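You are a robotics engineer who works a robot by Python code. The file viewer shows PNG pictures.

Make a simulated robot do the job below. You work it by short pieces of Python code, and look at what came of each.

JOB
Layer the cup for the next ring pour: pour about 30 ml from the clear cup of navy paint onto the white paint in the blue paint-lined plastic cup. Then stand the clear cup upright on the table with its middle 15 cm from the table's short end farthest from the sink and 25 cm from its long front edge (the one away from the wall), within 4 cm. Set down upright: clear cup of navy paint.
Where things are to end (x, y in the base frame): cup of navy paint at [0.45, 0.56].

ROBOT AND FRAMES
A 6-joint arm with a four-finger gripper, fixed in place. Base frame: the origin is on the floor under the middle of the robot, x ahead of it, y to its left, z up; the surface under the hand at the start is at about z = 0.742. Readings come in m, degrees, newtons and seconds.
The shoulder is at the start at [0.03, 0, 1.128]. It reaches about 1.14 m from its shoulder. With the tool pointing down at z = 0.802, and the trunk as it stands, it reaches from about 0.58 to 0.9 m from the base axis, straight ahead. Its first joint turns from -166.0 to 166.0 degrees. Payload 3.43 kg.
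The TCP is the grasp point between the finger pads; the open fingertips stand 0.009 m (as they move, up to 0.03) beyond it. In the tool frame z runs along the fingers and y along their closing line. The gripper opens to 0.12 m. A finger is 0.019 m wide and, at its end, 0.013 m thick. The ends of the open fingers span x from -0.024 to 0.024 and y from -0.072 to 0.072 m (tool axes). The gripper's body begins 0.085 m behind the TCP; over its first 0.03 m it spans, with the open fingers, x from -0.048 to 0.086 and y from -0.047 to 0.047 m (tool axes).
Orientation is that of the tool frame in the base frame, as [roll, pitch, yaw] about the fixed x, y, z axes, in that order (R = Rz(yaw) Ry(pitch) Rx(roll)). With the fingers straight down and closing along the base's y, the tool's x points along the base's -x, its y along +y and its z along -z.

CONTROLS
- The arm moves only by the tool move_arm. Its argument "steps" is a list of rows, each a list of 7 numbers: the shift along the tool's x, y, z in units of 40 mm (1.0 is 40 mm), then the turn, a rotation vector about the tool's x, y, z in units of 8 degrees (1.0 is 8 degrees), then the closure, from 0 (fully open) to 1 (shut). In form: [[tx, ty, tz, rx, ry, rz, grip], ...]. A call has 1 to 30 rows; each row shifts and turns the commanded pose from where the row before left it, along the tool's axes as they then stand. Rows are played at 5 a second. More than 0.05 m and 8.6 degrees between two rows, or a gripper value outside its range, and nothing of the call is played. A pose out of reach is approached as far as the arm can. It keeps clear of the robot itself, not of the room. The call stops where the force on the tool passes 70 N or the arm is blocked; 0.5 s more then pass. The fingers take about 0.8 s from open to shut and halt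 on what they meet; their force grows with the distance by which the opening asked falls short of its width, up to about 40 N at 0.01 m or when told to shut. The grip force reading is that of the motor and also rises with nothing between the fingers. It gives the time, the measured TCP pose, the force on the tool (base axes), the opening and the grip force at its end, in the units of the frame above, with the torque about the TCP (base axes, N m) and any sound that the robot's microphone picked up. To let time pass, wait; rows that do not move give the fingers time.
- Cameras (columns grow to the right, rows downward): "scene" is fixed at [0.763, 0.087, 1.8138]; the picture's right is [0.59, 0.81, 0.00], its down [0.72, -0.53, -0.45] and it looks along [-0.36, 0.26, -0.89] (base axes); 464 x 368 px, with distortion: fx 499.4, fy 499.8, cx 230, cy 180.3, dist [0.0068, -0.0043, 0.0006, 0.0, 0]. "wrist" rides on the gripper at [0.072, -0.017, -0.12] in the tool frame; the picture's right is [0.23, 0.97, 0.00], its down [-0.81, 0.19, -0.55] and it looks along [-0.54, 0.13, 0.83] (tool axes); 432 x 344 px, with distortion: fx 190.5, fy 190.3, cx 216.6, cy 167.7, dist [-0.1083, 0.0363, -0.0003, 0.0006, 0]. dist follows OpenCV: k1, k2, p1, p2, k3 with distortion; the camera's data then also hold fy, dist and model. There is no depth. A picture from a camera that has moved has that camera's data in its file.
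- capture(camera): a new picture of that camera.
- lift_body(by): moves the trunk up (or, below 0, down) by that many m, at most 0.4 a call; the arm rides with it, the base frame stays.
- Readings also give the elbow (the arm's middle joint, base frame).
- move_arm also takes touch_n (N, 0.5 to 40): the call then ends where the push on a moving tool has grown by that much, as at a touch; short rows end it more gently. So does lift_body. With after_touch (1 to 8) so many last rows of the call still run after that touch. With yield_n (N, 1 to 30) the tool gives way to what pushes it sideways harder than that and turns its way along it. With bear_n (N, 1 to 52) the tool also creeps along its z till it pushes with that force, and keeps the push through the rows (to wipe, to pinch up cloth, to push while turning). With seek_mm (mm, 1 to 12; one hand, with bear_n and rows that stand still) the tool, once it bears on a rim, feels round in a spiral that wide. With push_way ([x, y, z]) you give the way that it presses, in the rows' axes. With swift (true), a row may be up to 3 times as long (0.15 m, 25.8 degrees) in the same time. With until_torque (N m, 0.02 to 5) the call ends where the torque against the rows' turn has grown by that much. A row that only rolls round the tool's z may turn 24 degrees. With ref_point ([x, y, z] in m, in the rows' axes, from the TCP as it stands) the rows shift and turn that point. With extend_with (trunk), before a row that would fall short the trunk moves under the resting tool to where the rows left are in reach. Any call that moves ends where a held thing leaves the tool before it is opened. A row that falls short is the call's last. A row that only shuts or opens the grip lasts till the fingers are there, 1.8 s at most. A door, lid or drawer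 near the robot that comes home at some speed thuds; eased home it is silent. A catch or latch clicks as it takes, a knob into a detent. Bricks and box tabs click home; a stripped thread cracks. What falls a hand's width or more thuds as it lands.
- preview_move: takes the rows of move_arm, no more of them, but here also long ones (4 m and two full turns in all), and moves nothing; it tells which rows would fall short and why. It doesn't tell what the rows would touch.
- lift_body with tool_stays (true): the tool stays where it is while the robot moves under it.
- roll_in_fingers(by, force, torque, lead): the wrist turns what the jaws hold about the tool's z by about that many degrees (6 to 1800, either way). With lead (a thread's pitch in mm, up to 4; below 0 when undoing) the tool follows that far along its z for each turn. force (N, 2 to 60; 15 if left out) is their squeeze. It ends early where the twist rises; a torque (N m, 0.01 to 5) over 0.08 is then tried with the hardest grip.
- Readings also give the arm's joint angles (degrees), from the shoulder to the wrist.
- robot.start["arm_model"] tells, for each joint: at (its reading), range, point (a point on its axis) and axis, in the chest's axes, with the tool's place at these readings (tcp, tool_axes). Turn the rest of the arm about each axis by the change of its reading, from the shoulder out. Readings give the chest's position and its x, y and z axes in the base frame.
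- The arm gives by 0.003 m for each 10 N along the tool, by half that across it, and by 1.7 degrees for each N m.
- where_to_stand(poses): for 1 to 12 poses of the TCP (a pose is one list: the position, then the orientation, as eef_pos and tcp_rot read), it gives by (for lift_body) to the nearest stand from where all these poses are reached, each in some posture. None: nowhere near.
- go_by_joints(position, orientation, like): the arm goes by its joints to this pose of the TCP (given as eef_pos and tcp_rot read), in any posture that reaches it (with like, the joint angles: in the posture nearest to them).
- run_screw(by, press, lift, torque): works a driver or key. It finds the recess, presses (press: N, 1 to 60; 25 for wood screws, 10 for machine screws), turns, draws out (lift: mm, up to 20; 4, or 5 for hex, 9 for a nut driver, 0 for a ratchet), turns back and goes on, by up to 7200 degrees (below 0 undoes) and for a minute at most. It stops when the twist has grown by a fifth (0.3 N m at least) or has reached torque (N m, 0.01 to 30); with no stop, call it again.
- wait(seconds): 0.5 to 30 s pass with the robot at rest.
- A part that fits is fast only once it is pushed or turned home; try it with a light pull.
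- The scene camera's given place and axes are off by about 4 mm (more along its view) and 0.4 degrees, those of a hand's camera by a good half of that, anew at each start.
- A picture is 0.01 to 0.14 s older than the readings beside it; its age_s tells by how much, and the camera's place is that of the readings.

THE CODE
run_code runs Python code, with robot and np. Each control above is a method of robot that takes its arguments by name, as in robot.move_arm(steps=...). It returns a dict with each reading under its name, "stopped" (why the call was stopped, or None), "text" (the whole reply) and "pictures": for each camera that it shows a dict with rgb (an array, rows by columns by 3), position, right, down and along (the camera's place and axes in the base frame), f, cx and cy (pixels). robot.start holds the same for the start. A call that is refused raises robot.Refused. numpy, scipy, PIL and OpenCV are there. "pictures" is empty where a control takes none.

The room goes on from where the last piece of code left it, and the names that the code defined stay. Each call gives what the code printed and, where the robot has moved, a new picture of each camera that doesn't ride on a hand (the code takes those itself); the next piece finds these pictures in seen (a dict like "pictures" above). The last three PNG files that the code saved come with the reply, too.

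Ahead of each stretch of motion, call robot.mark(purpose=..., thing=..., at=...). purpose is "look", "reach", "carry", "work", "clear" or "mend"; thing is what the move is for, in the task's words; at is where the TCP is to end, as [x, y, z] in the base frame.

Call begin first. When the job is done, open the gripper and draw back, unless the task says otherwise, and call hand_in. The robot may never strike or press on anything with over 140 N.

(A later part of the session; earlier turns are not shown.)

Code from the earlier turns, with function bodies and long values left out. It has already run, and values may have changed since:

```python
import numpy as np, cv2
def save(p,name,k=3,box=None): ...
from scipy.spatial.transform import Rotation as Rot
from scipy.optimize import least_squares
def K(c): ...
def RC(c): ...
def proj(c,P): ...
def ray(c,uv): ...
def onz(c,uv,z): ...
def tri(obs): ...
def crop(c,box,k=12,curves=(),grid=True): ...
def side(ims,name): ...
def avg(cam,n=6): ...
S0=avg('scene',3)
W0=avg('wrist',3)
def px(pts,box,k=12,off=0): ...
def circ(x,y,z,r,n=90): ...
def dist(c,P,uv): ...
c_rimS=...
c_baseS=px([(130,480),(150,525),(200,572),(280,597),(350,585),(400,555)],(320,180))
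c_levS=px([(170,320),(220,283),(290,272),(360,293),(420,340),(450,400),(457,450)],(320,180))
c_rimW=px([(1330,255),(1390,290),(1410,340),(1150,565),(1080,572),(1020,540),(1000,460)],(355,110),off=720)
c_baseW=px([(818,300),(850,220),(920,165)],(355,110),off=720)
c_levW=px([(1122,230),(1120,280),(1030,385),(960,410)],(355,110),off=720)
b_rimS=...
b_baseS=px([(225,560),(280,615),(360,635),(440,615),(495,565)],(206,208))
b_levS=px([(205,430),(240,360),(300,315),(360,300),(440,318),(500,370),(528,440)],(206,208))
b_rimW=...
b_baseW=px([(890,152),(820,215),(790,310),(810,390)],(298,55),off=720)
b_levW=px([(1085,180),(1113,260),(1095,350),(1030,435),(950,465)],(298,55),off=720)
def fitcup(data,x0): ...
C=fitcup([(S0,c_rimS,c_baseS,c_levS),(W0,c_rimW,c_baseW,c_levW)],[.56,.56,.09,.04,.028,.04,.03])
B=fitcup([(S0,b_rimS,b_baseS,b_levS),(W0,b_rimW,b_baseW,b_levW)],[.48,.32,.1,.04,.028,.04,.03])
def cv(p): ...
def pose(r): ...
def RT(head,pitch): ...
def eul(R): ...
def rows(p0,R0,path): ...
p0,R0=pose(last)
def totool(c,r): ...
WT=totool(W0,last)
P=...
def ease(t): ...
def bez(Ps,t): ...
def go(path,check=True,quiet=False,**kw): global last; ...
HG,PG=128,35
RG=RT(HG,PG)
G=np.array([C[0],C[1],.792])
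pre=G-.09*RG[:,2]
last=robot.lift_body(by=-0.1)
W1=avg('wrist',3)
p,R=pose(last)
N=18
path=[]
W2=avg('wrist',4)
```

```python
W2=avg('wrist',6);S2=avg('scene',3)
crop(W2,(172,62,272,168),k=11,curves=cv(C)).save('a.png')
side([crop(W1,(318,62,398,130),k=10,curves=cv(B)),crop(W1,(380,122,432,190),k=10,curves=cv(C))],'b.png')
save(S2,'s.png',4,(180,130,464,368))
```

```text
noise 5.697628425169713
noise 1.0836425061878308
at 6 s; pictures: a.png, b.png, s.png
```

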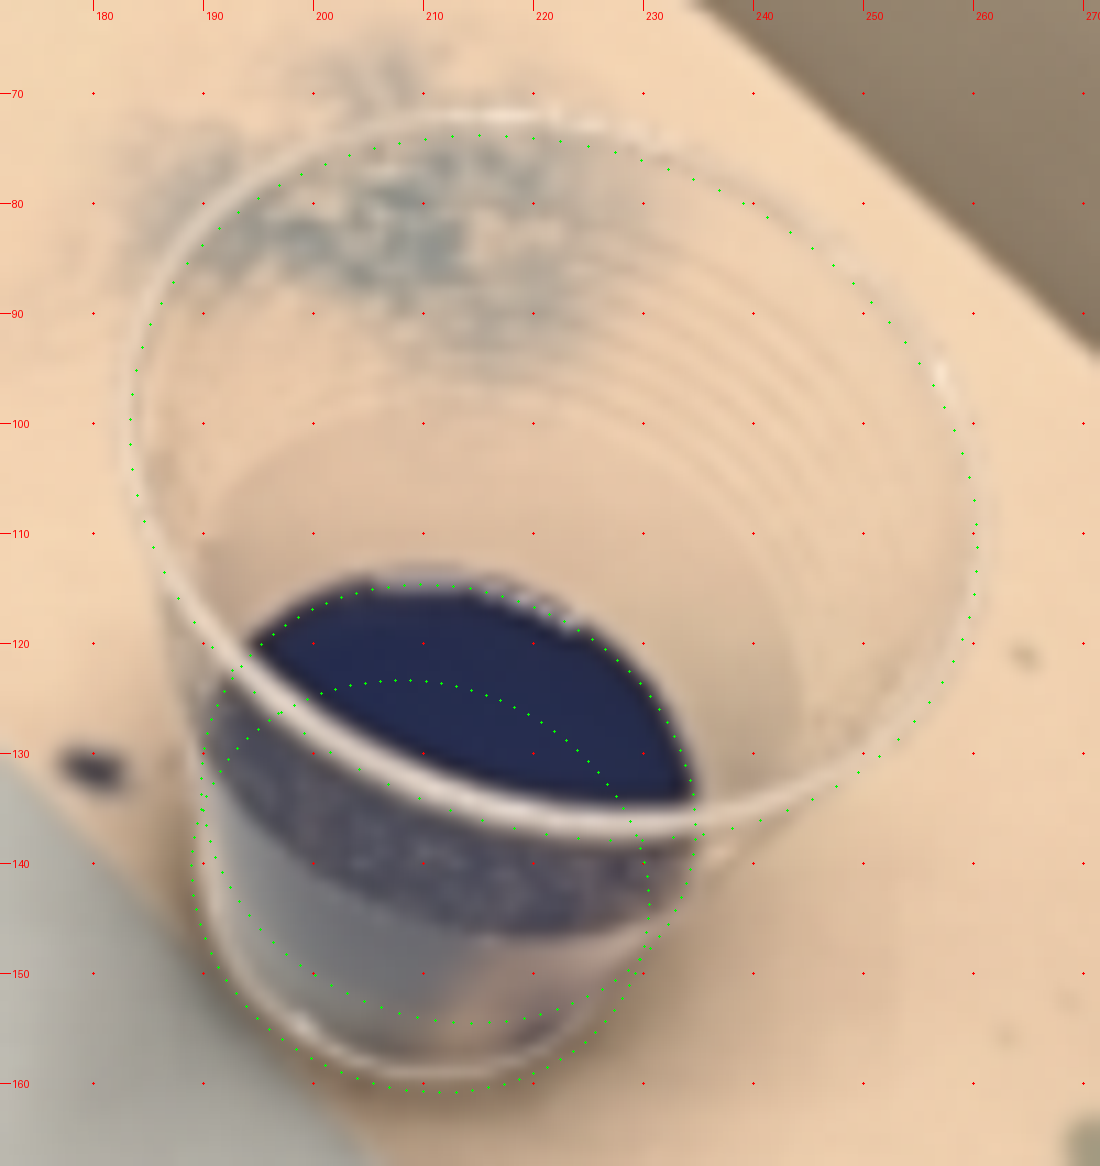

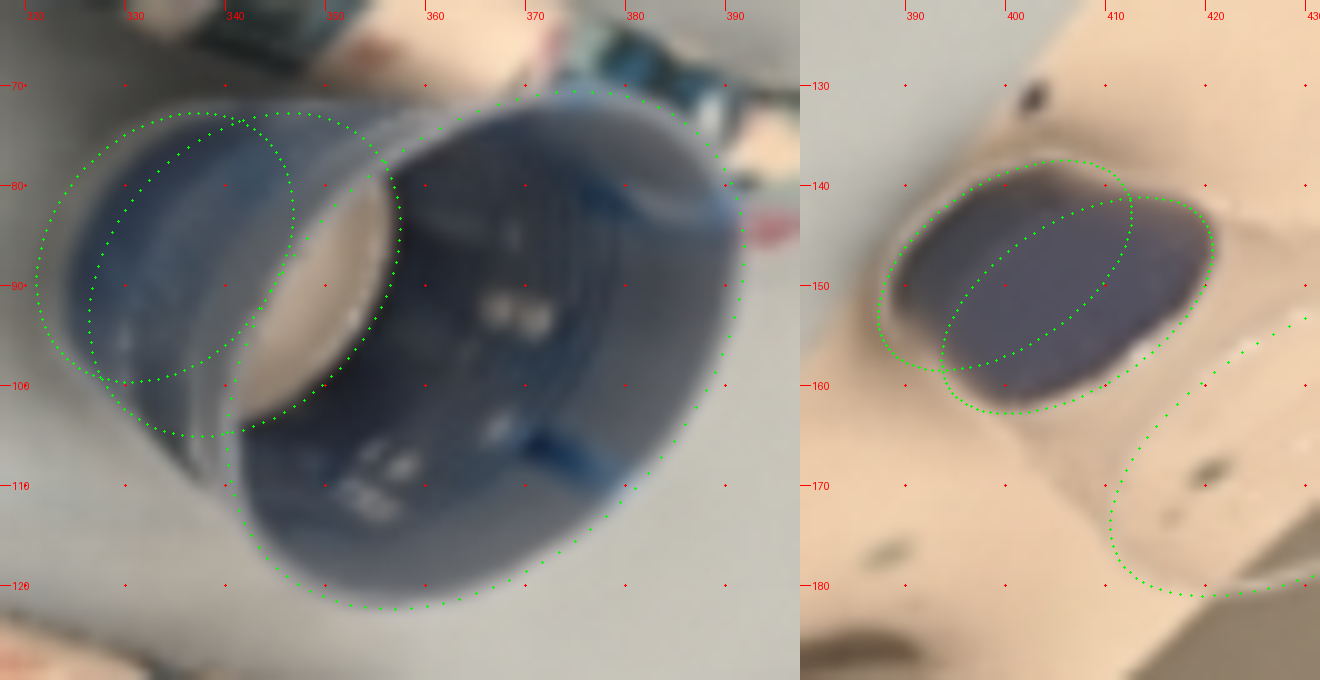

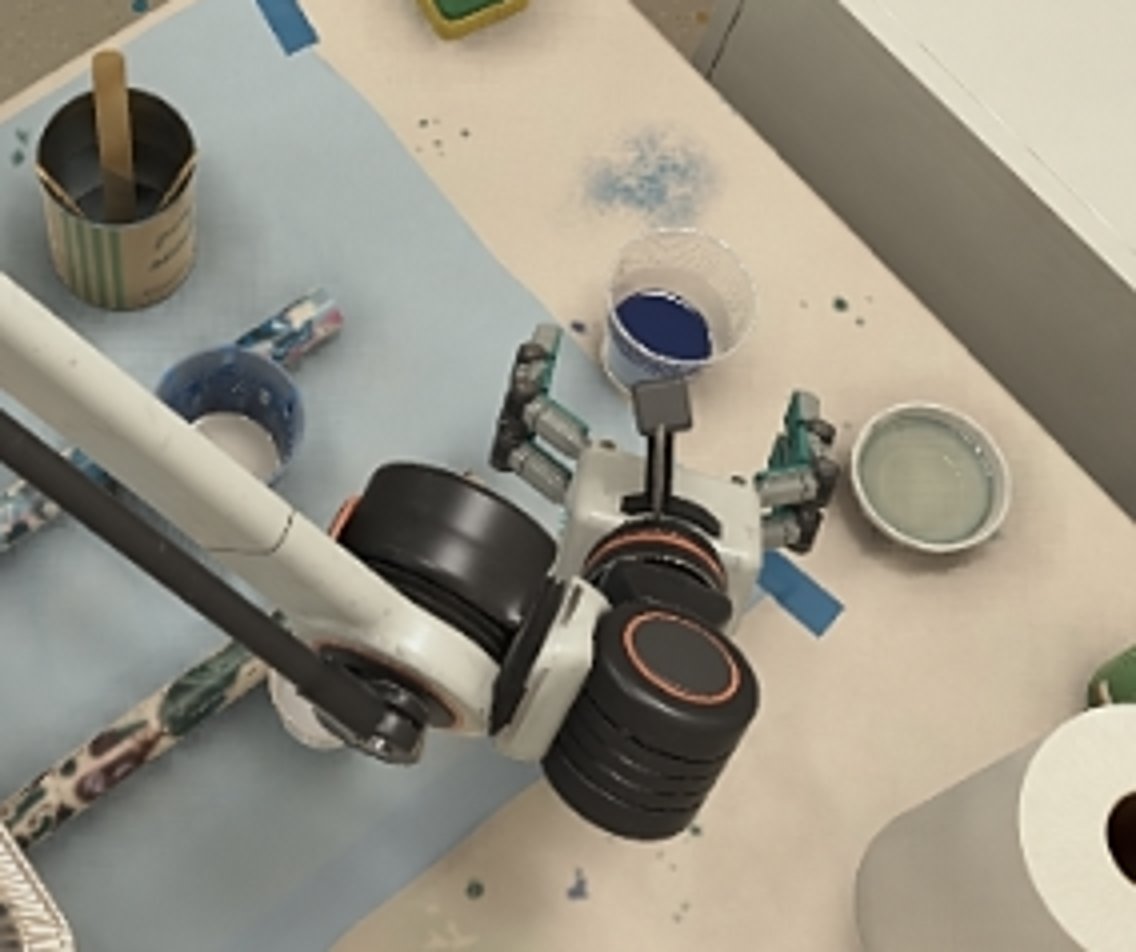

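```python
bx=(172,62)
c_rim2=px([(490,115),(600,127),(700,163),(830,245),(940,370),(983,530),(950,675),(860,770),(750,810),(620,824),(480,802),(350,747),(250,675),(160,555),(133,420),(160,285),(240,187),(350,133)],bx,11)
c_base2=px([(208,900),(240,975),(302,1030),(370,1065),(440,1077),(520,1064),(590,1015)],bx,11)
c_lev2=px([(243,635),(300,595),(360,572),(430,565),(500,578),(570,608),(640,668),(685,740),(703,795),(692,870),(212,730)],bx,11)
b_rim1=px([(580,88),(680,120),(742,215),(728,360),(650,480),(520,575),(390,610),(280,575),(230,480),(238,380),(300,250),(400,155),(490,108)],(318,62),10)
b_lev1=px([(385,175),(395,240),(370,320),(310,385),(250,420)],(318,62),10)
c_lev1=px([(1210,235),(1195,300),(1140,355),(1070,395),(1000,408)],(380,122),10,800)
marks=[[(324.0,211.2),(373.7,117.4),(402.8,131.3),(180,131.7)],[(389.5,205.7),(391.8,151.2),(420.3,168.7),(276.6,121)],[(381.3,236.5),(364.3,158.4),(387,176.6),(271.6,166.6)]]
def adj(c,e):
    o=dict(c);Rc=RC(c);o['position']=c['position']+Rc.T@e[:3];Rn=Rot.from_rotvec(e[3:]).as_matrix()@Rc
    o['right'],o['down'],o['along']=Rn;return o
def f(p):
    es,ew,zt=p[:6],p[6:12],p[12];c=p[13:20];b=p[20:27];m=p[27:].reshape(-1,2)
    s,w0,w1,w2=adj(S0,es),adj(W0,ew),adj(W1,ew),adj(W2,ew);r=[]
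    for q,data in ((c,[(s,c_rimS,c_baseS,c_levS),(w0,c_rimW,c_baseW,c_levW),(w1,[],[],c_lev1),(w2,c_rim2,c_base2,c_lev2)]),(b,[(s,b_rimS,b_baseS,b_levS),(w0,b_rimW,b_baseW,b_levW),(w1,b_rim1,[],b_lev1)])):
        x,y,h,rt,rb,hl,rl=q
        for cam,rim,base,lev in data:
            r+=list(dist(cam,circ(x,y,zt+h,rt),rim))+list(dist(cam,circ(x,y,zt,rb),base))+list(dist(cam,circ(x,y,zt+hl,rl),lev))
    for mm,o in zip(m,marks):
        for cam,uv in zip((s,w0,w1,w2),o): r+=list(proj(cam,[*mm,zt])[0]-uv)
    r=list(np.array(r)/.4)+list(es[:3]/.003)+list(es[3:]/.005)+list(ew[:3]/.0015)+list(ew[3:]/.004)+[(zt-.741)/.002]
    return np.array(r)
def lsq(f,x0):
    x0=np.array(x0,float)
    def J(x):
        f0=f(x);return np.array([(f(x+1e-6*e)-f0)/1e-6 for e in np.eye(len(x))]).T
    return least_squares(f,x0,jac=J,x_scale=.01,max_nfev=20)
o=lsq(f,np.r_[np.zeros(12),.741,C,B,.5236,.5345,.6,.67,.648,.6])
np.set_printoptions(precision=4,suppress=True,linewidth=150)
ES,EW,ZT,C,B=o.x[:6],o.x[6:12],o.x[12],o.x[13:20],o.x[20:27]
print(ES,EW,ZT,C,B,np.std(o.fun),sep='\n')
crop(adj(W2,EW),(172,62,272,168),k=11,curves=cv(C)).save('a.png')
```

```text
[ 0.0018  0.0019  0.0011 -0.0018  0.0012  0.0049]
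[-0.0001  0.0001 -0.0011  0.0038 -0.0003  0.0002]
0.7403105329976529
[0.5613 0.5574 0.0842 0.04   0.0279 0.023  0.0299]
[0.4783 0.3129 0.0981 0.0403 0.0257 0.0279 0.03  ]
0.8883155113804126
at 6 s; pictures: a.png
```

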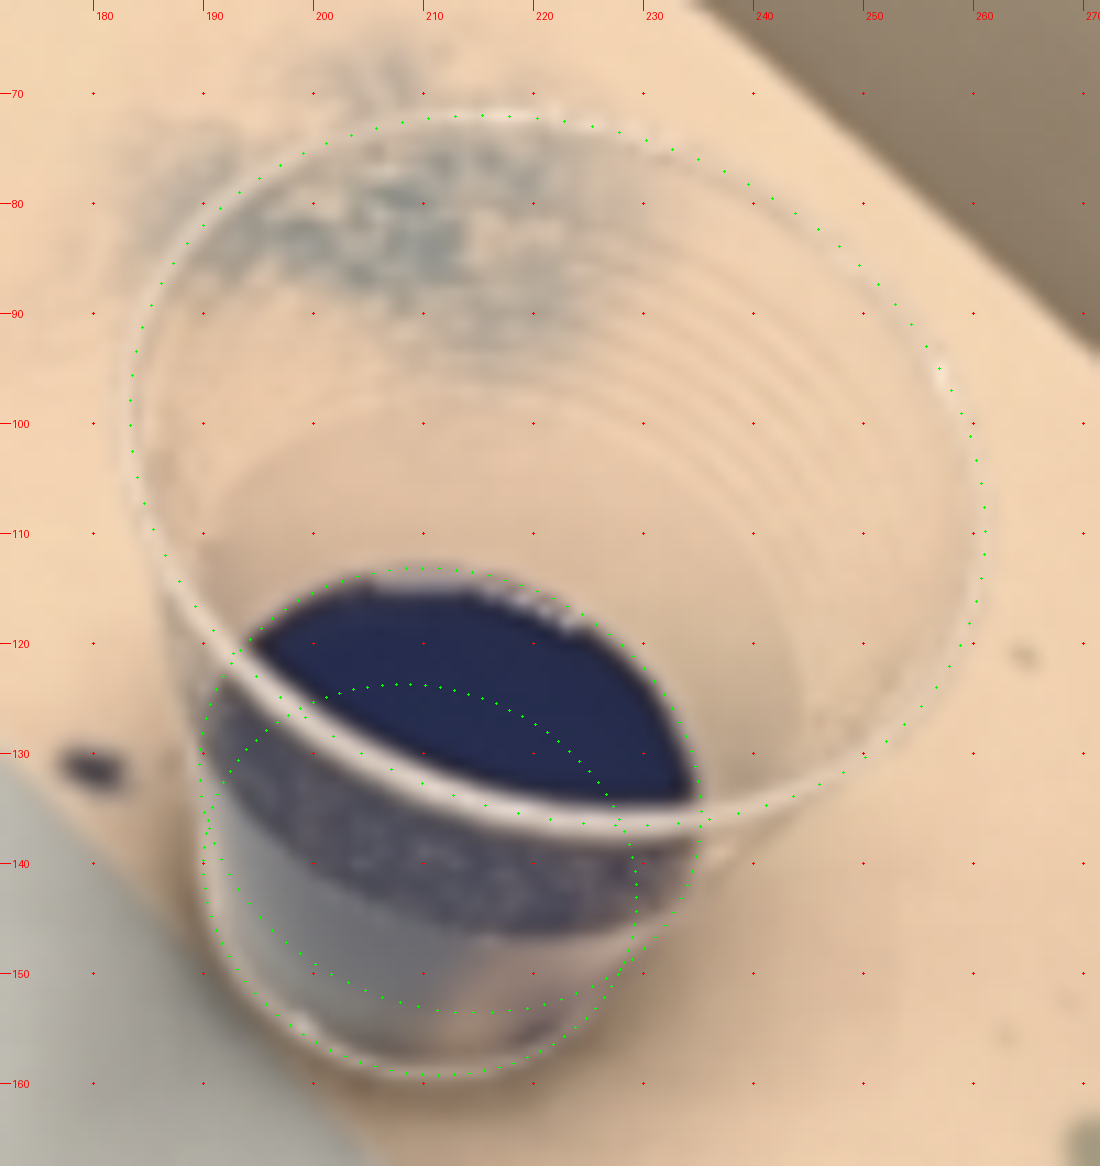

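```python
G=np.array([C[0],C[1],.7815])-.005*RG[:,2]
robot.mark(purpose='reach',thing='clear cup of navy paint',at=[float(v) for v in G])
p,R=pose(last);N=8
path=[(p+(G-p)*ease(i/N),RG,0.12*i/N) for i in range(1,N+1)]
GR=1-.0715/.12
path+=[(G,RG,g) for g in (.25,.33,GR,GR)]
go(path)
W3=avg('wrist',4);r3=last;save(W3,'w.png')
crop(adj(W3,EW),(150,80,300,230),k=7,curves=cv(C)).save('a.png')
save(avg('scene',2),'s.png',6,(260,150,440,330))
```

```text
time_s: 9.7
eef_pos: [0.5651, 0.5544, 0.7843]
tcp_rot: [-179.2, -55.2, 127.6]
force: [0.0, 0.0, 0.5]
mean force: [0.2, -0.01, -0.33]
torque: [-0.04, 0.05, 0.02]
opening: 0.0718
grasp_force: 0.2
joint angles: [-31.1, 67.3, 0.0, 132.7, 55.0, 95.8, 86.1]
elbow: [0.357, 0.1996, 1.1912]
joints allow a turn about the tool's z of: [80.0, -250.0]
trunk travel left (down, up): [-0.014, 0.526]
chest position: [0.0037, 0.003, 1.0269]
chest axes: [[1.0, 0.0, -0.0037], [0.0, 1.0, -0.0029], [0.0037, 0.0029, 1.0]]
noise 5.363782399251339
noise 1.0824079287994157
at 10 s; pictures: scene, w.png, a.png, s.png
```

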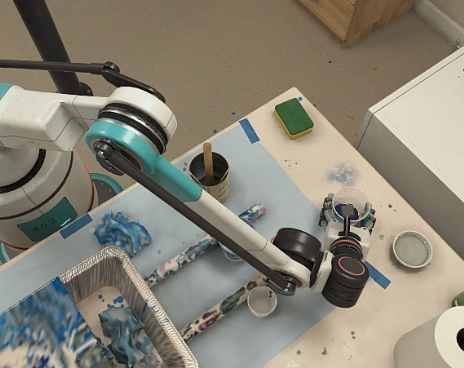

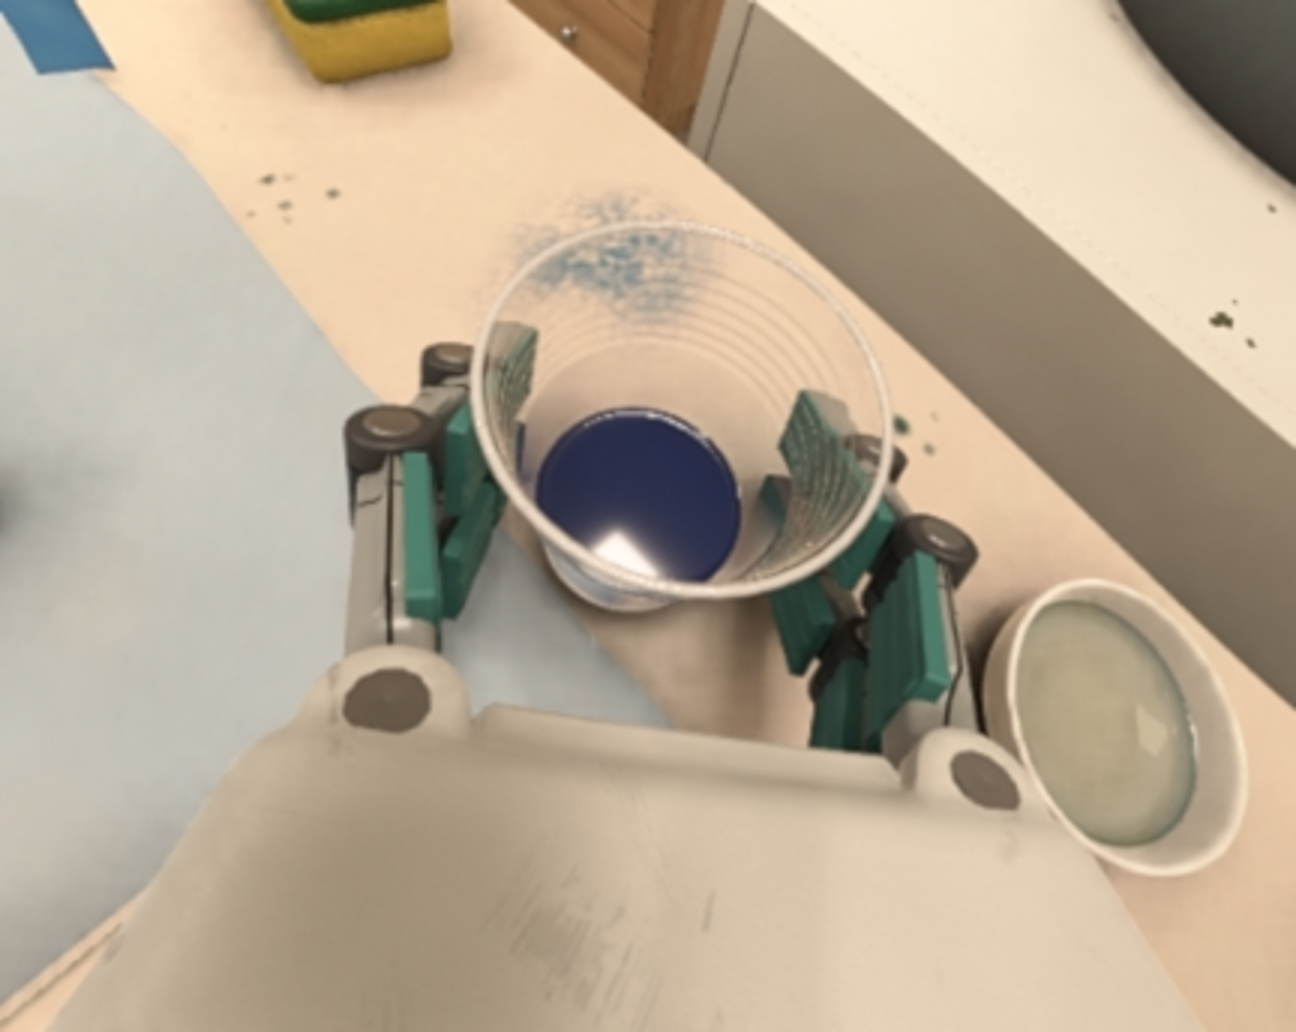

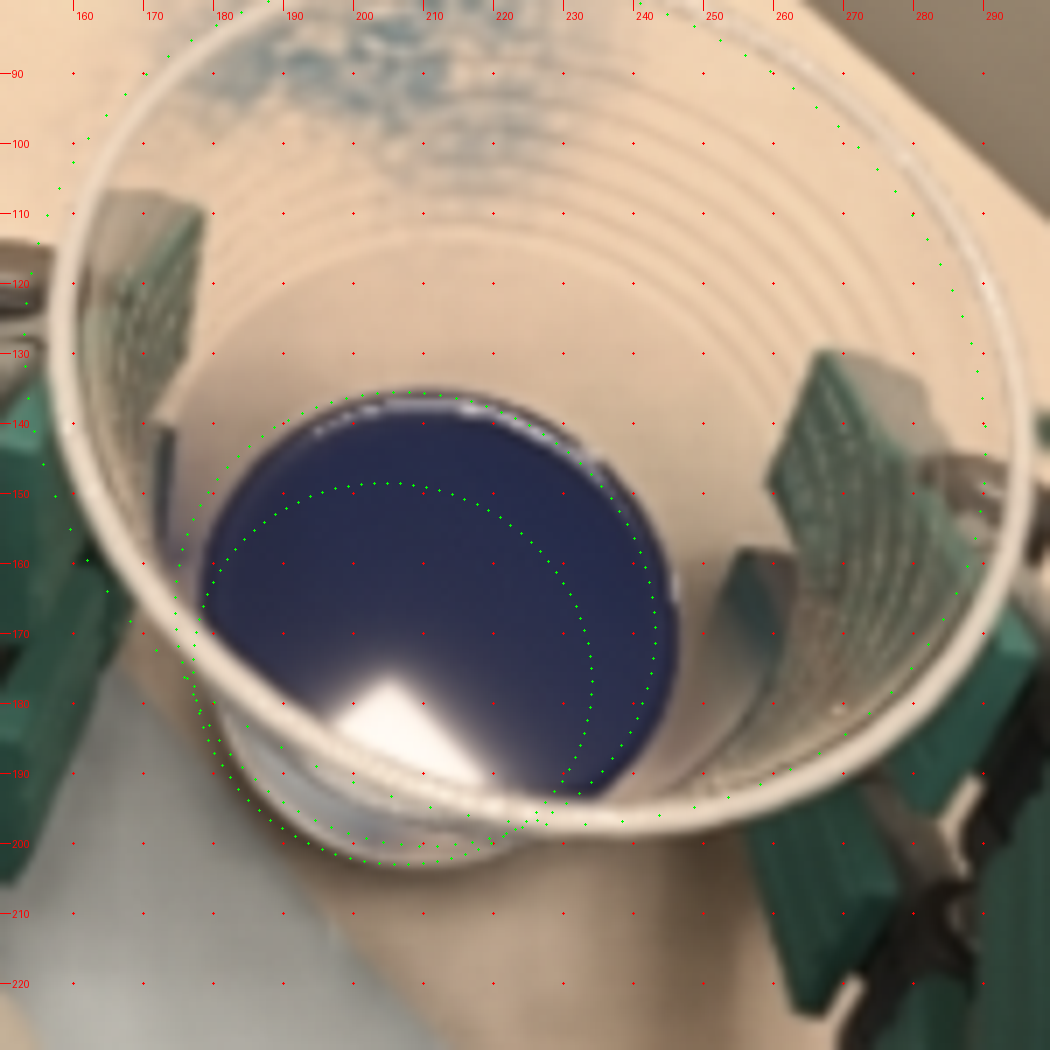

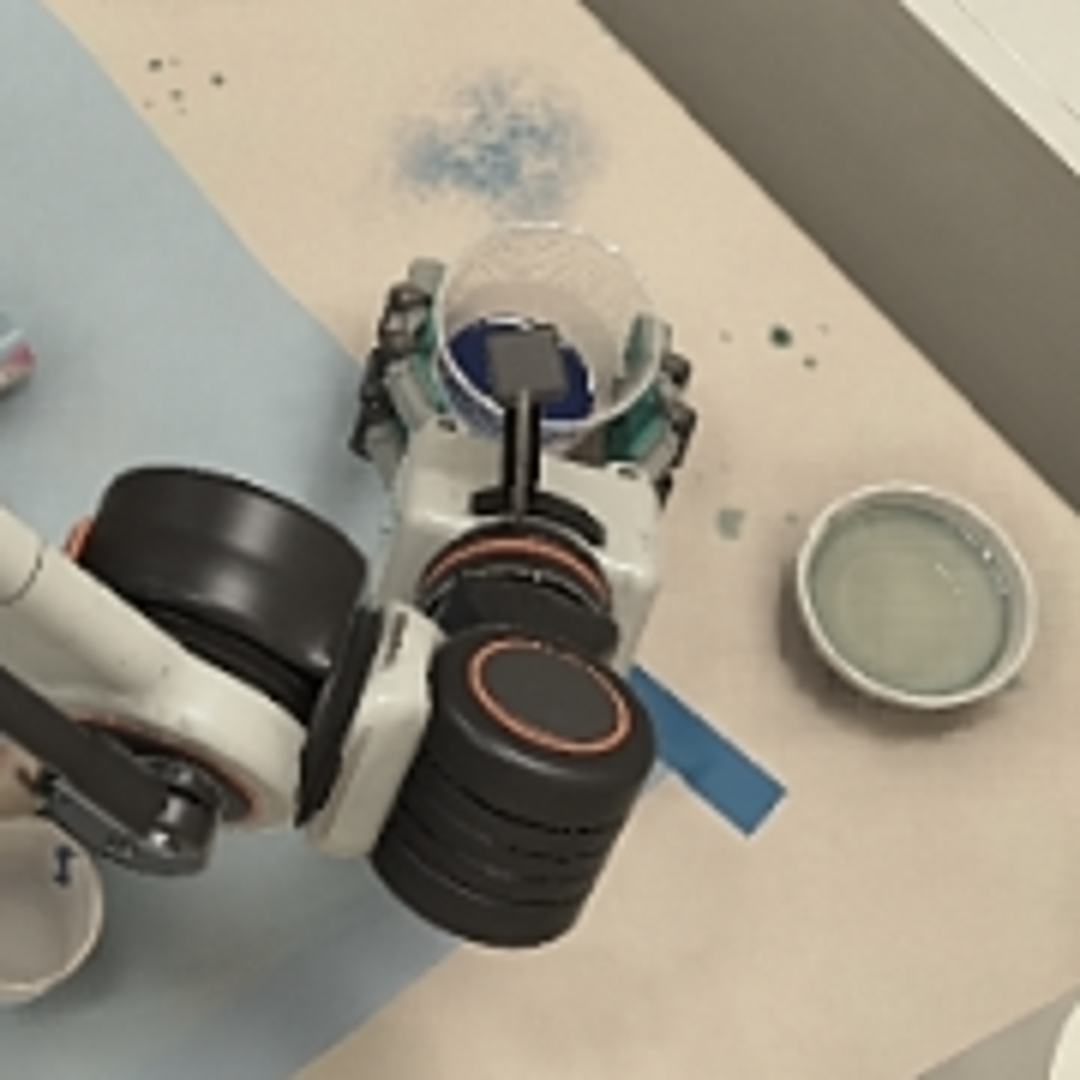

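```python
GR=1-.066/.12
last=robot.move_arm(steps=[[0,0,0,0,0,0,GR]]*2);print(last['text'])
W3=avg('wrist',4);r3=last;save(W3,'w.png')
crop(adj(W3,EW),(145,62,305,222),k=7,curves=cv(C)).save('a.png')
```

```text
time_s: 10.5
eef_pos: [0.5653, 0.5543, 0.7845]
tcp_rot: [-179.9, -55.4, 127.9]
force: [0.1, 0.2, 0.2]
mean force: [0.27, -0.07, 0.63]
torque: [-0.01, 0.04, 0.02]
opening: 0.0691
grasp_force: 9.2
joint angles: [-31.0, 67.2, 0.0, 132.8, 55.2, 95.7, 85.8]
elbow: [0.357, 0.1996, 1.1912]
joints allow a turn about the tool's z of: [80.0, -250.0]
trunk travel left (down, up): [-0.014, 0.526]
chest position: [0.0036, 0.0028, 1.0269]
chest axes: [[1.0, 0.0, -0.0036], [0.0, 1.0, -0.0027], [0.0036, 0.0027, 1.0]]
noise 2.1103100124539136
at 11 s; pictures: scene, w.png, a.png
```

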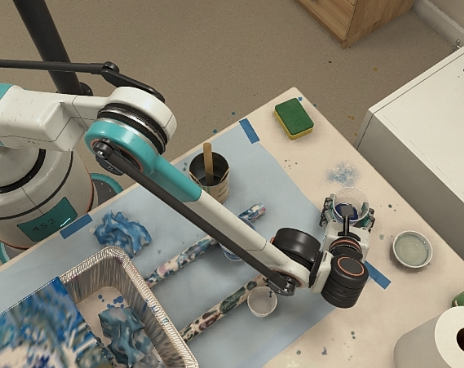

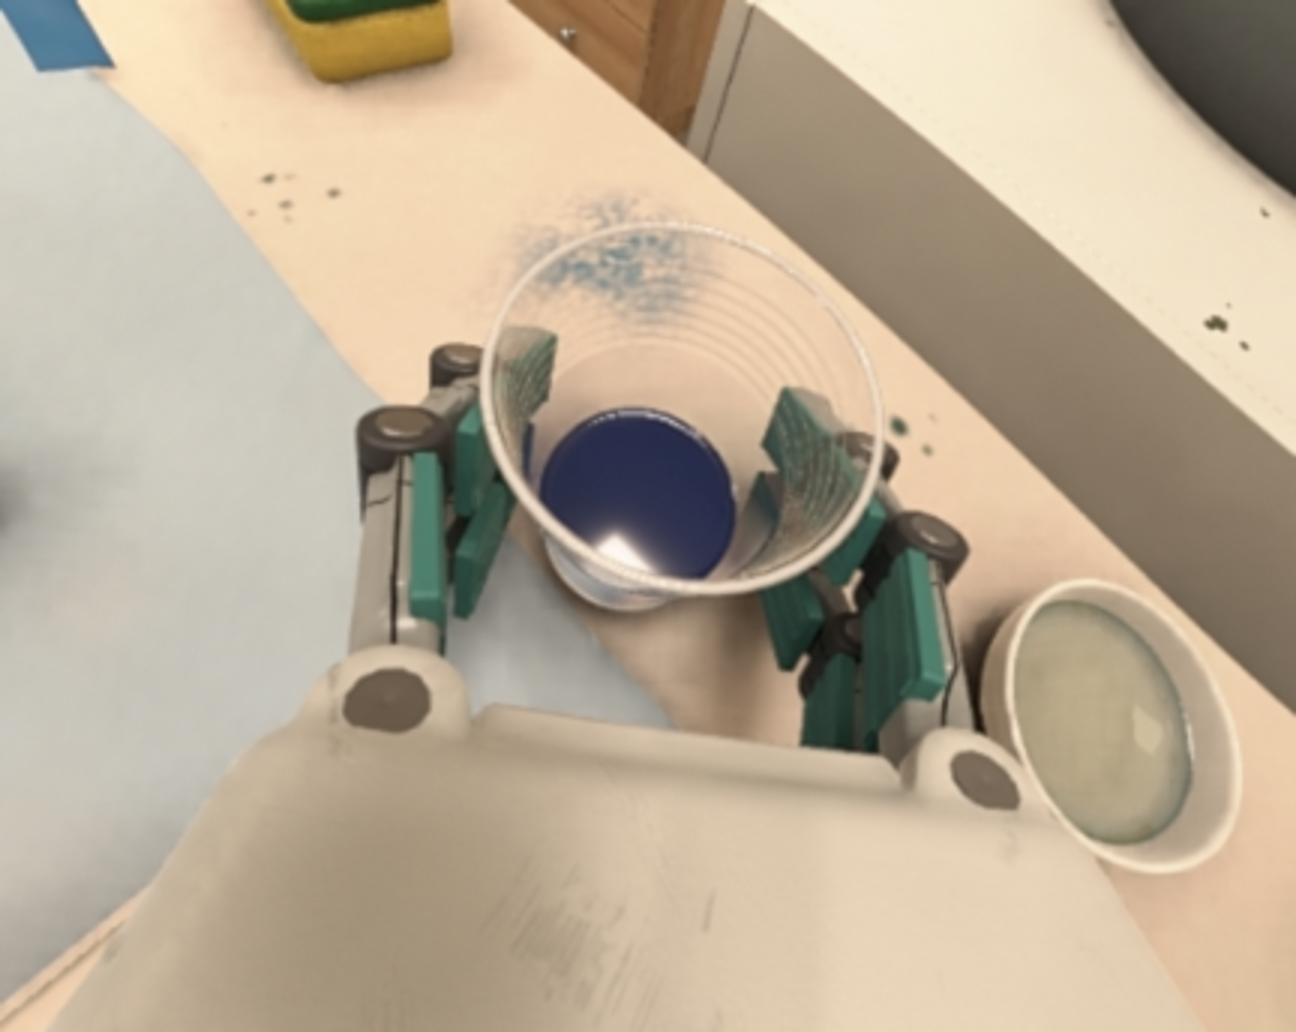

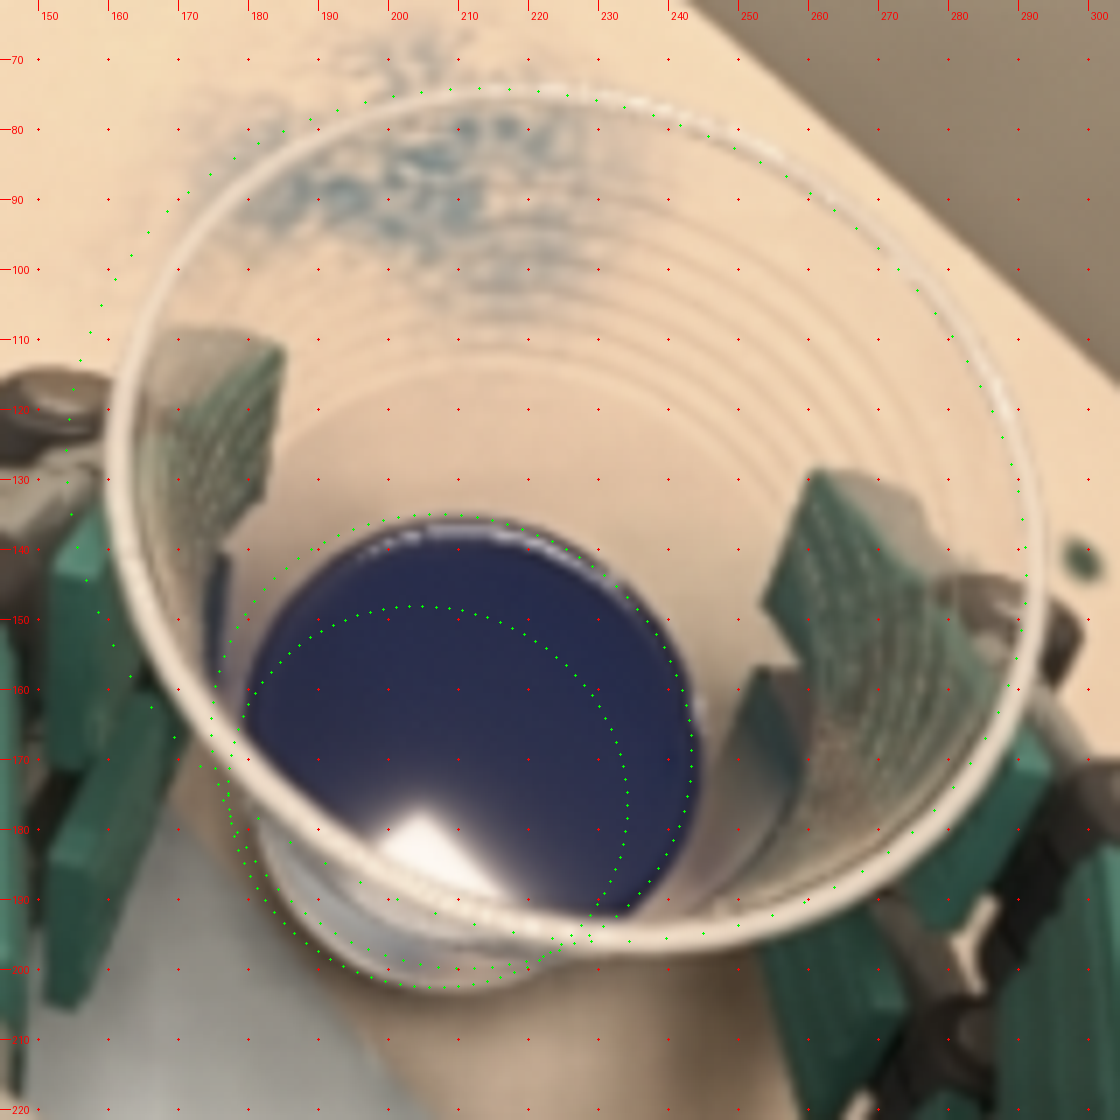

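```python
bx=(145,62)
rim3=px([(545,89),(645,108),(770,158),(900,260),(997,400),(1037,570),(1010,720),(930,835),(810,910),(680,938),(550,928),(420,887),(300,812),(200,705),(135,580),(118,450),(145,330),(215,220),(320,138),(430,99)],bx,7)
base3=px([(262,850),(300,925),(370,975),(450,988),(520,975)],bx,7)
lev3=px([(240,720),(262,640),(320,565),(400,523),(470,515),(560,540),(640,600),(690,680),(702,760),(685,845),(640,905)],bx,7)
w3=adj(W3,EW)
Hh=np.array([np.cos(np.radians(HG)),np.sin(np.radians(HG)),0]);Uu=np.array([0,0,1.]);RCup=np.c_[Hh,np.cross(Uu,Hh),Uu]
def ring(o,R,h,r,sq=0,sx=0,n=120): return o+(circ(0,0,h,r,n)*[1+sx,1-sq,1])@R.T
def f(p):
    o=p[:3];R=RCup@Rot.from_rotvec([p[3],p[4],0]).as_matrix()
    return np.r_[dist(w3,ring(o,R,C[2],C[3],p[5],p[6]),rim3),dist(w3,ring(o,R,0,C[4]),base3),dist(w3,ring(o,R,p[7],p[8],p[9]),lev3),(o[2]-ZT)/.002,p[6]/.02,(p[7]-C[5])/.003]
o=lsq(f,[C[0],C[1],ZT,0,0,.03,0,C[5],C[6],.02]);print(o.x,np.degrees(o.x[3:5]),np.std(o.fun))
pg,Rg=pose(r3)
cupO=Rg.T@(o.x[:3]-pg);cupR=Rg.T@RCup
print(cupO,cupR)
# volume model
hf=.002;rb_i=.0268;rt_i=.0388;Hc=.0848
def rin(h): return rb_i+(rt_i-rb_i)*(h-hf)/(Hc-hf)
hs=np.linspace(hf,Hc,800)
def vol(th,head=0):
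    t=np.radians(th);zl=Hc*np.cos(t)-rt_i*np.sin(t)+head
    x0=(hs*np.cos(t)-zl)/np.sin(t);r=rin(hs);u=np.clip(x0/r,-1,1)
    return (r*r*(np.arccos(u)-u*np.sqrt(1-u*u))).mean()*(Hc-hf)*1e6
def vup(h): r=rin(h);return np.pi/3*(h-hf)*(r*r+r*rb_i+rb_i**2)*1e6
print('V0',vup(.023),'full',vup(Hc))
for th in range(52,84,2):print(th,round(vol(th),1),round(vol(th,.002),1),round(vol(th,.004),1))
```

```text
[0.5629 0.5591 0.7402 0.0041 0.0048 0.0314 0.0034 0.023  0.03   0.0386] [0.2356 0.2738] 0.30679401504271225
[-0.0335  0.0011  0.0295] [[ 0.5678 -0.001   0.8231]
 [-0.0003 -1.     -0.001 ]
 [ 0.8231  0.0003 -0.5678]]
V0 52.96960483015839 full 282.9731526088768
52 101.3 112.1 122.9
54 91.3 102.1 113.2
56 81.5 92.2 103.1
58 72.1 82.4 93.2
60 63.0 73.0 83.4
62 54.3 63.9 74.1
64 46.1 55.3 65.1
66 38.5 47.2 56.6
68 31.3 39.5 48.5
70 24.7 32.4 40.9
72 18.6 25.8 33.7
74 13.2 19.7 27.1
76 8.4 14.2 21.1
78 4.5 9.4 15.6
80 1.4 5.3 10.8
82 0.0 2.2 6.7
at 11 s; pictures: none, as the robot has not moved
```

```python
lipT=cupO+cupR@np.array([.040,0,.0842])
ZR=ZT+B[2]
def Rtilt(th,head=HG):
    return Rot.from_euler('ZY',[head,th],degrees=True).as_matrix()@cupR.T
def pourpose(th):
    R=Rtilt(th);lip=np.array([B[0],B[1],ZR+.013+.034*np.tan(np.radians(max(82-th,6)))])-.008*Hh
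    return lip-R@lipT,R
cloudT=np.vstack([ring(cupO,cupR,h,.028+.0135*h/.085,n=36) for h in np.linspace(0,.085,18)]+[ring(cupO,cupR,0,r,n=20) for r in(.01,.02)])
blue=np.vstack([circ(B[0],B[1],ZT+h,.026+.015*h/B[2],72) for h in np.linspace(0,B[2],12)])
from scipy.spatial import cKDTree
tb=cKDTree(blue)
def clear(p,R): return tb.query(p+cloudT@R.T)[0].min()
p,R=pose(last);pe,Re=pourpose(52);N=26
path=[]
for i in range(1,N+1):
    t=ease(i/N);th=52*ease(np.clip((i/N-.42)/.58,0,1))
    path.append((bez([p,p+[0,0,.15],[.56,.44,.93],pe+[.025,-.01,.045],pe],t),Rtilt(th),GR))
    print(i,path[-1][0],round(th,1),round(clear(*path[-1][:2]),4),path[-1][0]-.243*path[-1][1][:,2])
print([round(clear(*pourpose(t)),4) for t in (52,60,65,70,75,80)])
print(robot.preview_move(steps=rows(p,R,path+[(*pourpose(t),GR) for t in (60,70,80)]))['text'])
```

```text
1 [0.5653 0.5543 0.7871] 0.0 0.1782 [0.6885 0.3967 0.9251]
2 [0.5653 0.5541 0.7943] 0.0 0.1778 [0.6885 0.3965 0.9323]
3 [0.5653 0.5534 0.8054] 0.0 0.1772 [0.6885 0.3958 0.9434]
4 [0.5652 0.5516 0.8191] 0.0 0.1766 [0.6884 0.394  0.9571]
5 [0.565  0.548  0.8344] 0.0 0.1755 [0.6882 0.3905 0.9724]
6 [0.5647 0.5422 0.8501] 0.0 0.1724 [0.6879 0.3846 0.9881]
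7 [0.5642 0.5336 0.8654] 0.0 0.1666 [0.6874 0.376  1.0034]
8 [0.5634 0.5217 0.8794] 0.0 0.1576 [0.6866 0.3641 1.0174]
9 [0.5624 0.5065 0.8916] 0.0 0.1452 [0.6857 0.3489 1.0296]
10 [0.5611 0.4879 0.9016] 0.0 0.1294 [0.6843 0.3303 1.0396]
11 [0.5595 0.4663 0.9094] 0.0 0.1111 [0.6827 0.3088 1.0474]
12 [0.5574 0.4423 0.9149] 0.8 0.0913 [0.6795 0.2862 1.0556]
13 [0.5551 0.4167 0.9183] 2.7 0.0717 [0.6741 0.2644 1.0656]
14 [0.5523 0.3905 0.9198] 5.6 0.0542 [0.6666 0.2443 1.0767]
15 [0.5492 0.3646 0.9196] 9.4 0.0411 [0.657  0.2268 1.0883]
16 [0.5459 0.3402 0.918 ] 13.7 0.0323 [0.6454 0.2129 1.0995]
17 [0.5423 0.3182 0.9151] 18.5 0.0258 [0.6321 0.2034 1.1096]
18 [0.5387 0.2995 0.9114] 23.6 0.0209 [0.6175 0.1987 1.118 ]
19 [0.535  0.2844 0.907 ] 28.8 0.0198 [0.6021 0.1986 1.1243]
20 [0.5314 0.2732 0.9023] 33.9 0.0222 [0.5864 0.2029 1.1283]
21 [0.528  0.2656 0.8974] 38.6 0.0226 [0.5712 0.2105 1.13  ]
22 [0.525  0.2613 0.8927] 43.0 0.0208 [0.5573 0.2201 1.13  ]
23 [0.5225 0.2593 0.8885] 46.6 0.0177 [0.5453 0.2302 1.1286]
24 [0.5205 0.2589 0.8851] 49.5 0.0146 [0.536  0.2392 1.1269]
25 [0.5193 0.2591 0.883 ] 51.3 0.0122 [0.5299 0.2456 1.1253]
26 [0.5189 0.2592 0.8822] 52.0 0.0113 [0.5278 0.2479 1.1247]
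[np.float64(0.0113), np.float64(0.0119), np.float64(0.0122), np.float64(0.0124), np.float64(0.0124), np.float64(0.0148)]
every row is in reach
at 11 s; pictures: scene
```

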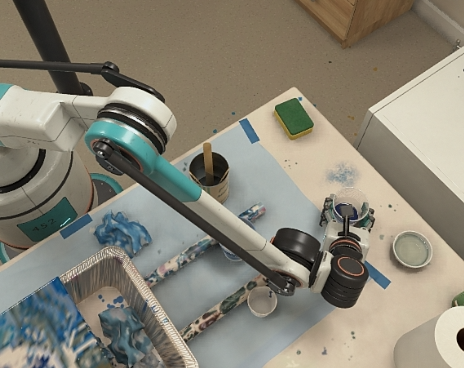

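```python
def slip(W):
    out=[]
    for (x0,y0,x1,y1) in((158,135,176,163),(256,178,286,199)):
        a=cv2.cvtColor(W3['rgb'].astype(np.uint8),cv2.COLOR_RGB2GRAY)[y0:y1,x0:x1];b=cv2.cvtColor(W['rgb'].astype(np.uint8),cv2.COLOR_RGB2GRAY)[y0-8:y1+8,x0-8:x1+8]
        m=cv2.matchTemplate(b,a,cv2.TM_CCOEFF_NORMED);_,mx,_,l=cv2.minMaxLoc(m);out.append((l[0]-8,l[1]-8,round(mx,2),round(float(m[8,8]),2)))
    return out
robot.mark(purpose='carry',thing='clear cup of navy paint',at=[float(v) for v in pe])
go(path[:16])
W4=robot.capture(camera='wrist')['pictures']['wrist'];r4=last;sl=slip(W4);print(sl)
if min(s[3] for s in sl)>.8 and not last['stopped']:
    go(path[16:],check=False)
W5=avg('wrist',4);r5=last;print(slip(W5))
save(W4,'w4.png',2);save(W5,'w5.png')
```

```text
time_s: 14.2
eef_pos: [0.5465, 0.3407, 0.9182]
tcp_rot: [179.9, -41.6, 128.1]
force: [0.4, -0.6, -0.4]
torque: [0.01, -0.02, 0.01]
opening: 0.0691
grasp_force: 8.2
joint angles: [-19.0, 38.1, 0.0, 130.8, 40.0, 102.2, 75.5]
elbow: [0.2719, 0.0836, 1.3539]
joints allow a turn about the tool's z of: [90.0, -240.0]
trunk travel left (down, up): [-0.014, 0.526]
chest position: [0.004, 0.0014, 1.0264]
chest axes: [[1.0, 0.0, -0.0033], [-0.0001, 1.0, -0.0018], [0.0033, 0.0018, 1.0]]
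[(0, 0, 0.98, 0.98), (0, 0, 0.97, 0.97)]
time_s: 16.3
eef_pos: [0.5187, 0.2586, 0.8831]
tcp_rot: [-179.6, -3.2, 128.1]
force: [0.2, 0.1, -2.0]
torque: [-0.04, -0.01, 0.01]
opening: 0.0691
grasp_force: 8.5
joint angles: [-26.5, 26.0, 0.0, 135.2, 3.1, 90.8, 78.4]
elbow: [0.1915, 0.0822, 1.4025]
joints allow a turn about the tool's z of: [90.0, -250.0]
trunk travel left (down, up): [-0.014, 0.526]
chest position: [0.0025, 0.0017, 1.0257]
chest axes: [[1.0, -0.0001, -0.0027], [0.0, 1.0, -0.0019], [0.0027, 0.0019, 1.0]]
noise 3.223536613338122
[(0, 1, 0.91, 0.9), (0, 1, 0.89, 0.88)]
at 19 s; pictures: scene, w4.png, w5.png
```

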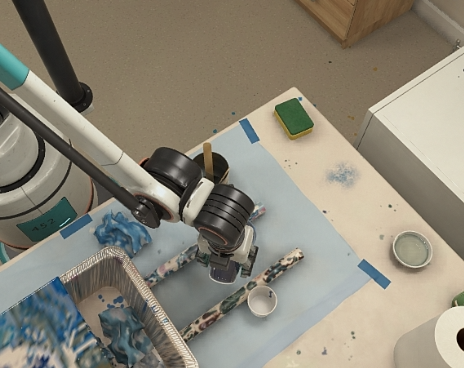

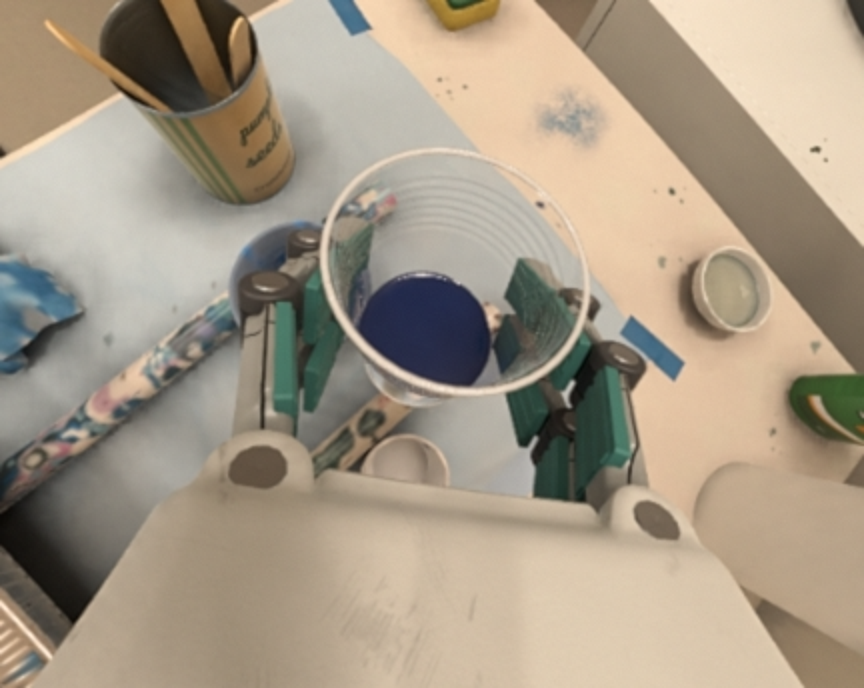

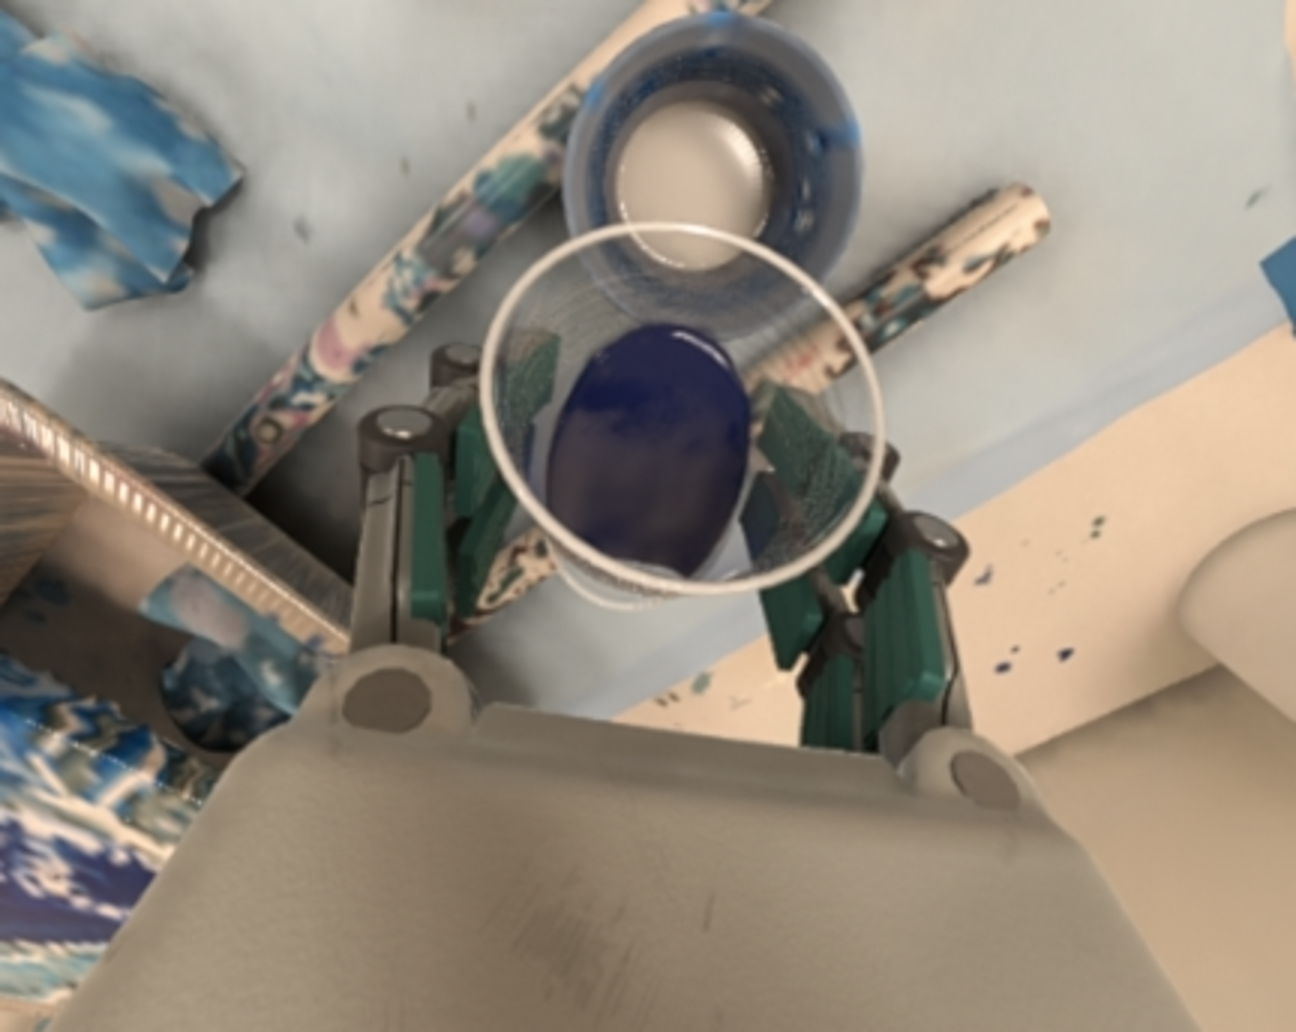

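```python
W5=avg('wrist',4);w5=adj(W5,EW)
def cuppose(r):
    p,R=pose(r);return p+R@cupO,R@cupR
def tilt(r): return np.degrees(np.arccos(cuppose(r)[1][2,2]))
from scipy.optimize import brentq
def surf(r,V):
    o,R=cuppose(r);th=tilt(r);hd=brentq(lambda h:vol(th,h)-V,-.06,.03);t=np.radians(th);zl=Hc*np.cos(t)-rt_i*np.sin(t)+hd
    h=hs[::8];x0=(h*np.cos(t)-zl)/np.sin(t);rr=rin(h);m=abs(x0)<rr;y=np.sqrt(rr[m]**2-x0[m]**2)*.968
    Q=np.vstack([np.c_[x0[m],y,h[m]],np.c_[x0[m],-y,h[m]][::-1]]);return o+Q@R.T
o5,R5=cuppose(r5);print(tilt(r5),pose(r5)[0]+pose(r5)[1]@lipT)
crop(w5,(180,0,296,120),k=9,curves=cv(B)).save('a.png')
crop(w5,(145,62,305,222),k=7,curves=[surf(r5,53),ring(o5,R5,C[2],C[3],.0314,.0034),ring(o5,R5,0,C[4])]).save('b.png')
```

```text
noise 1.8065647367012523
52.200563541733224 [0.4829 0.3058 0.8718]
at 24 s; pictures: a.png, b.png
```

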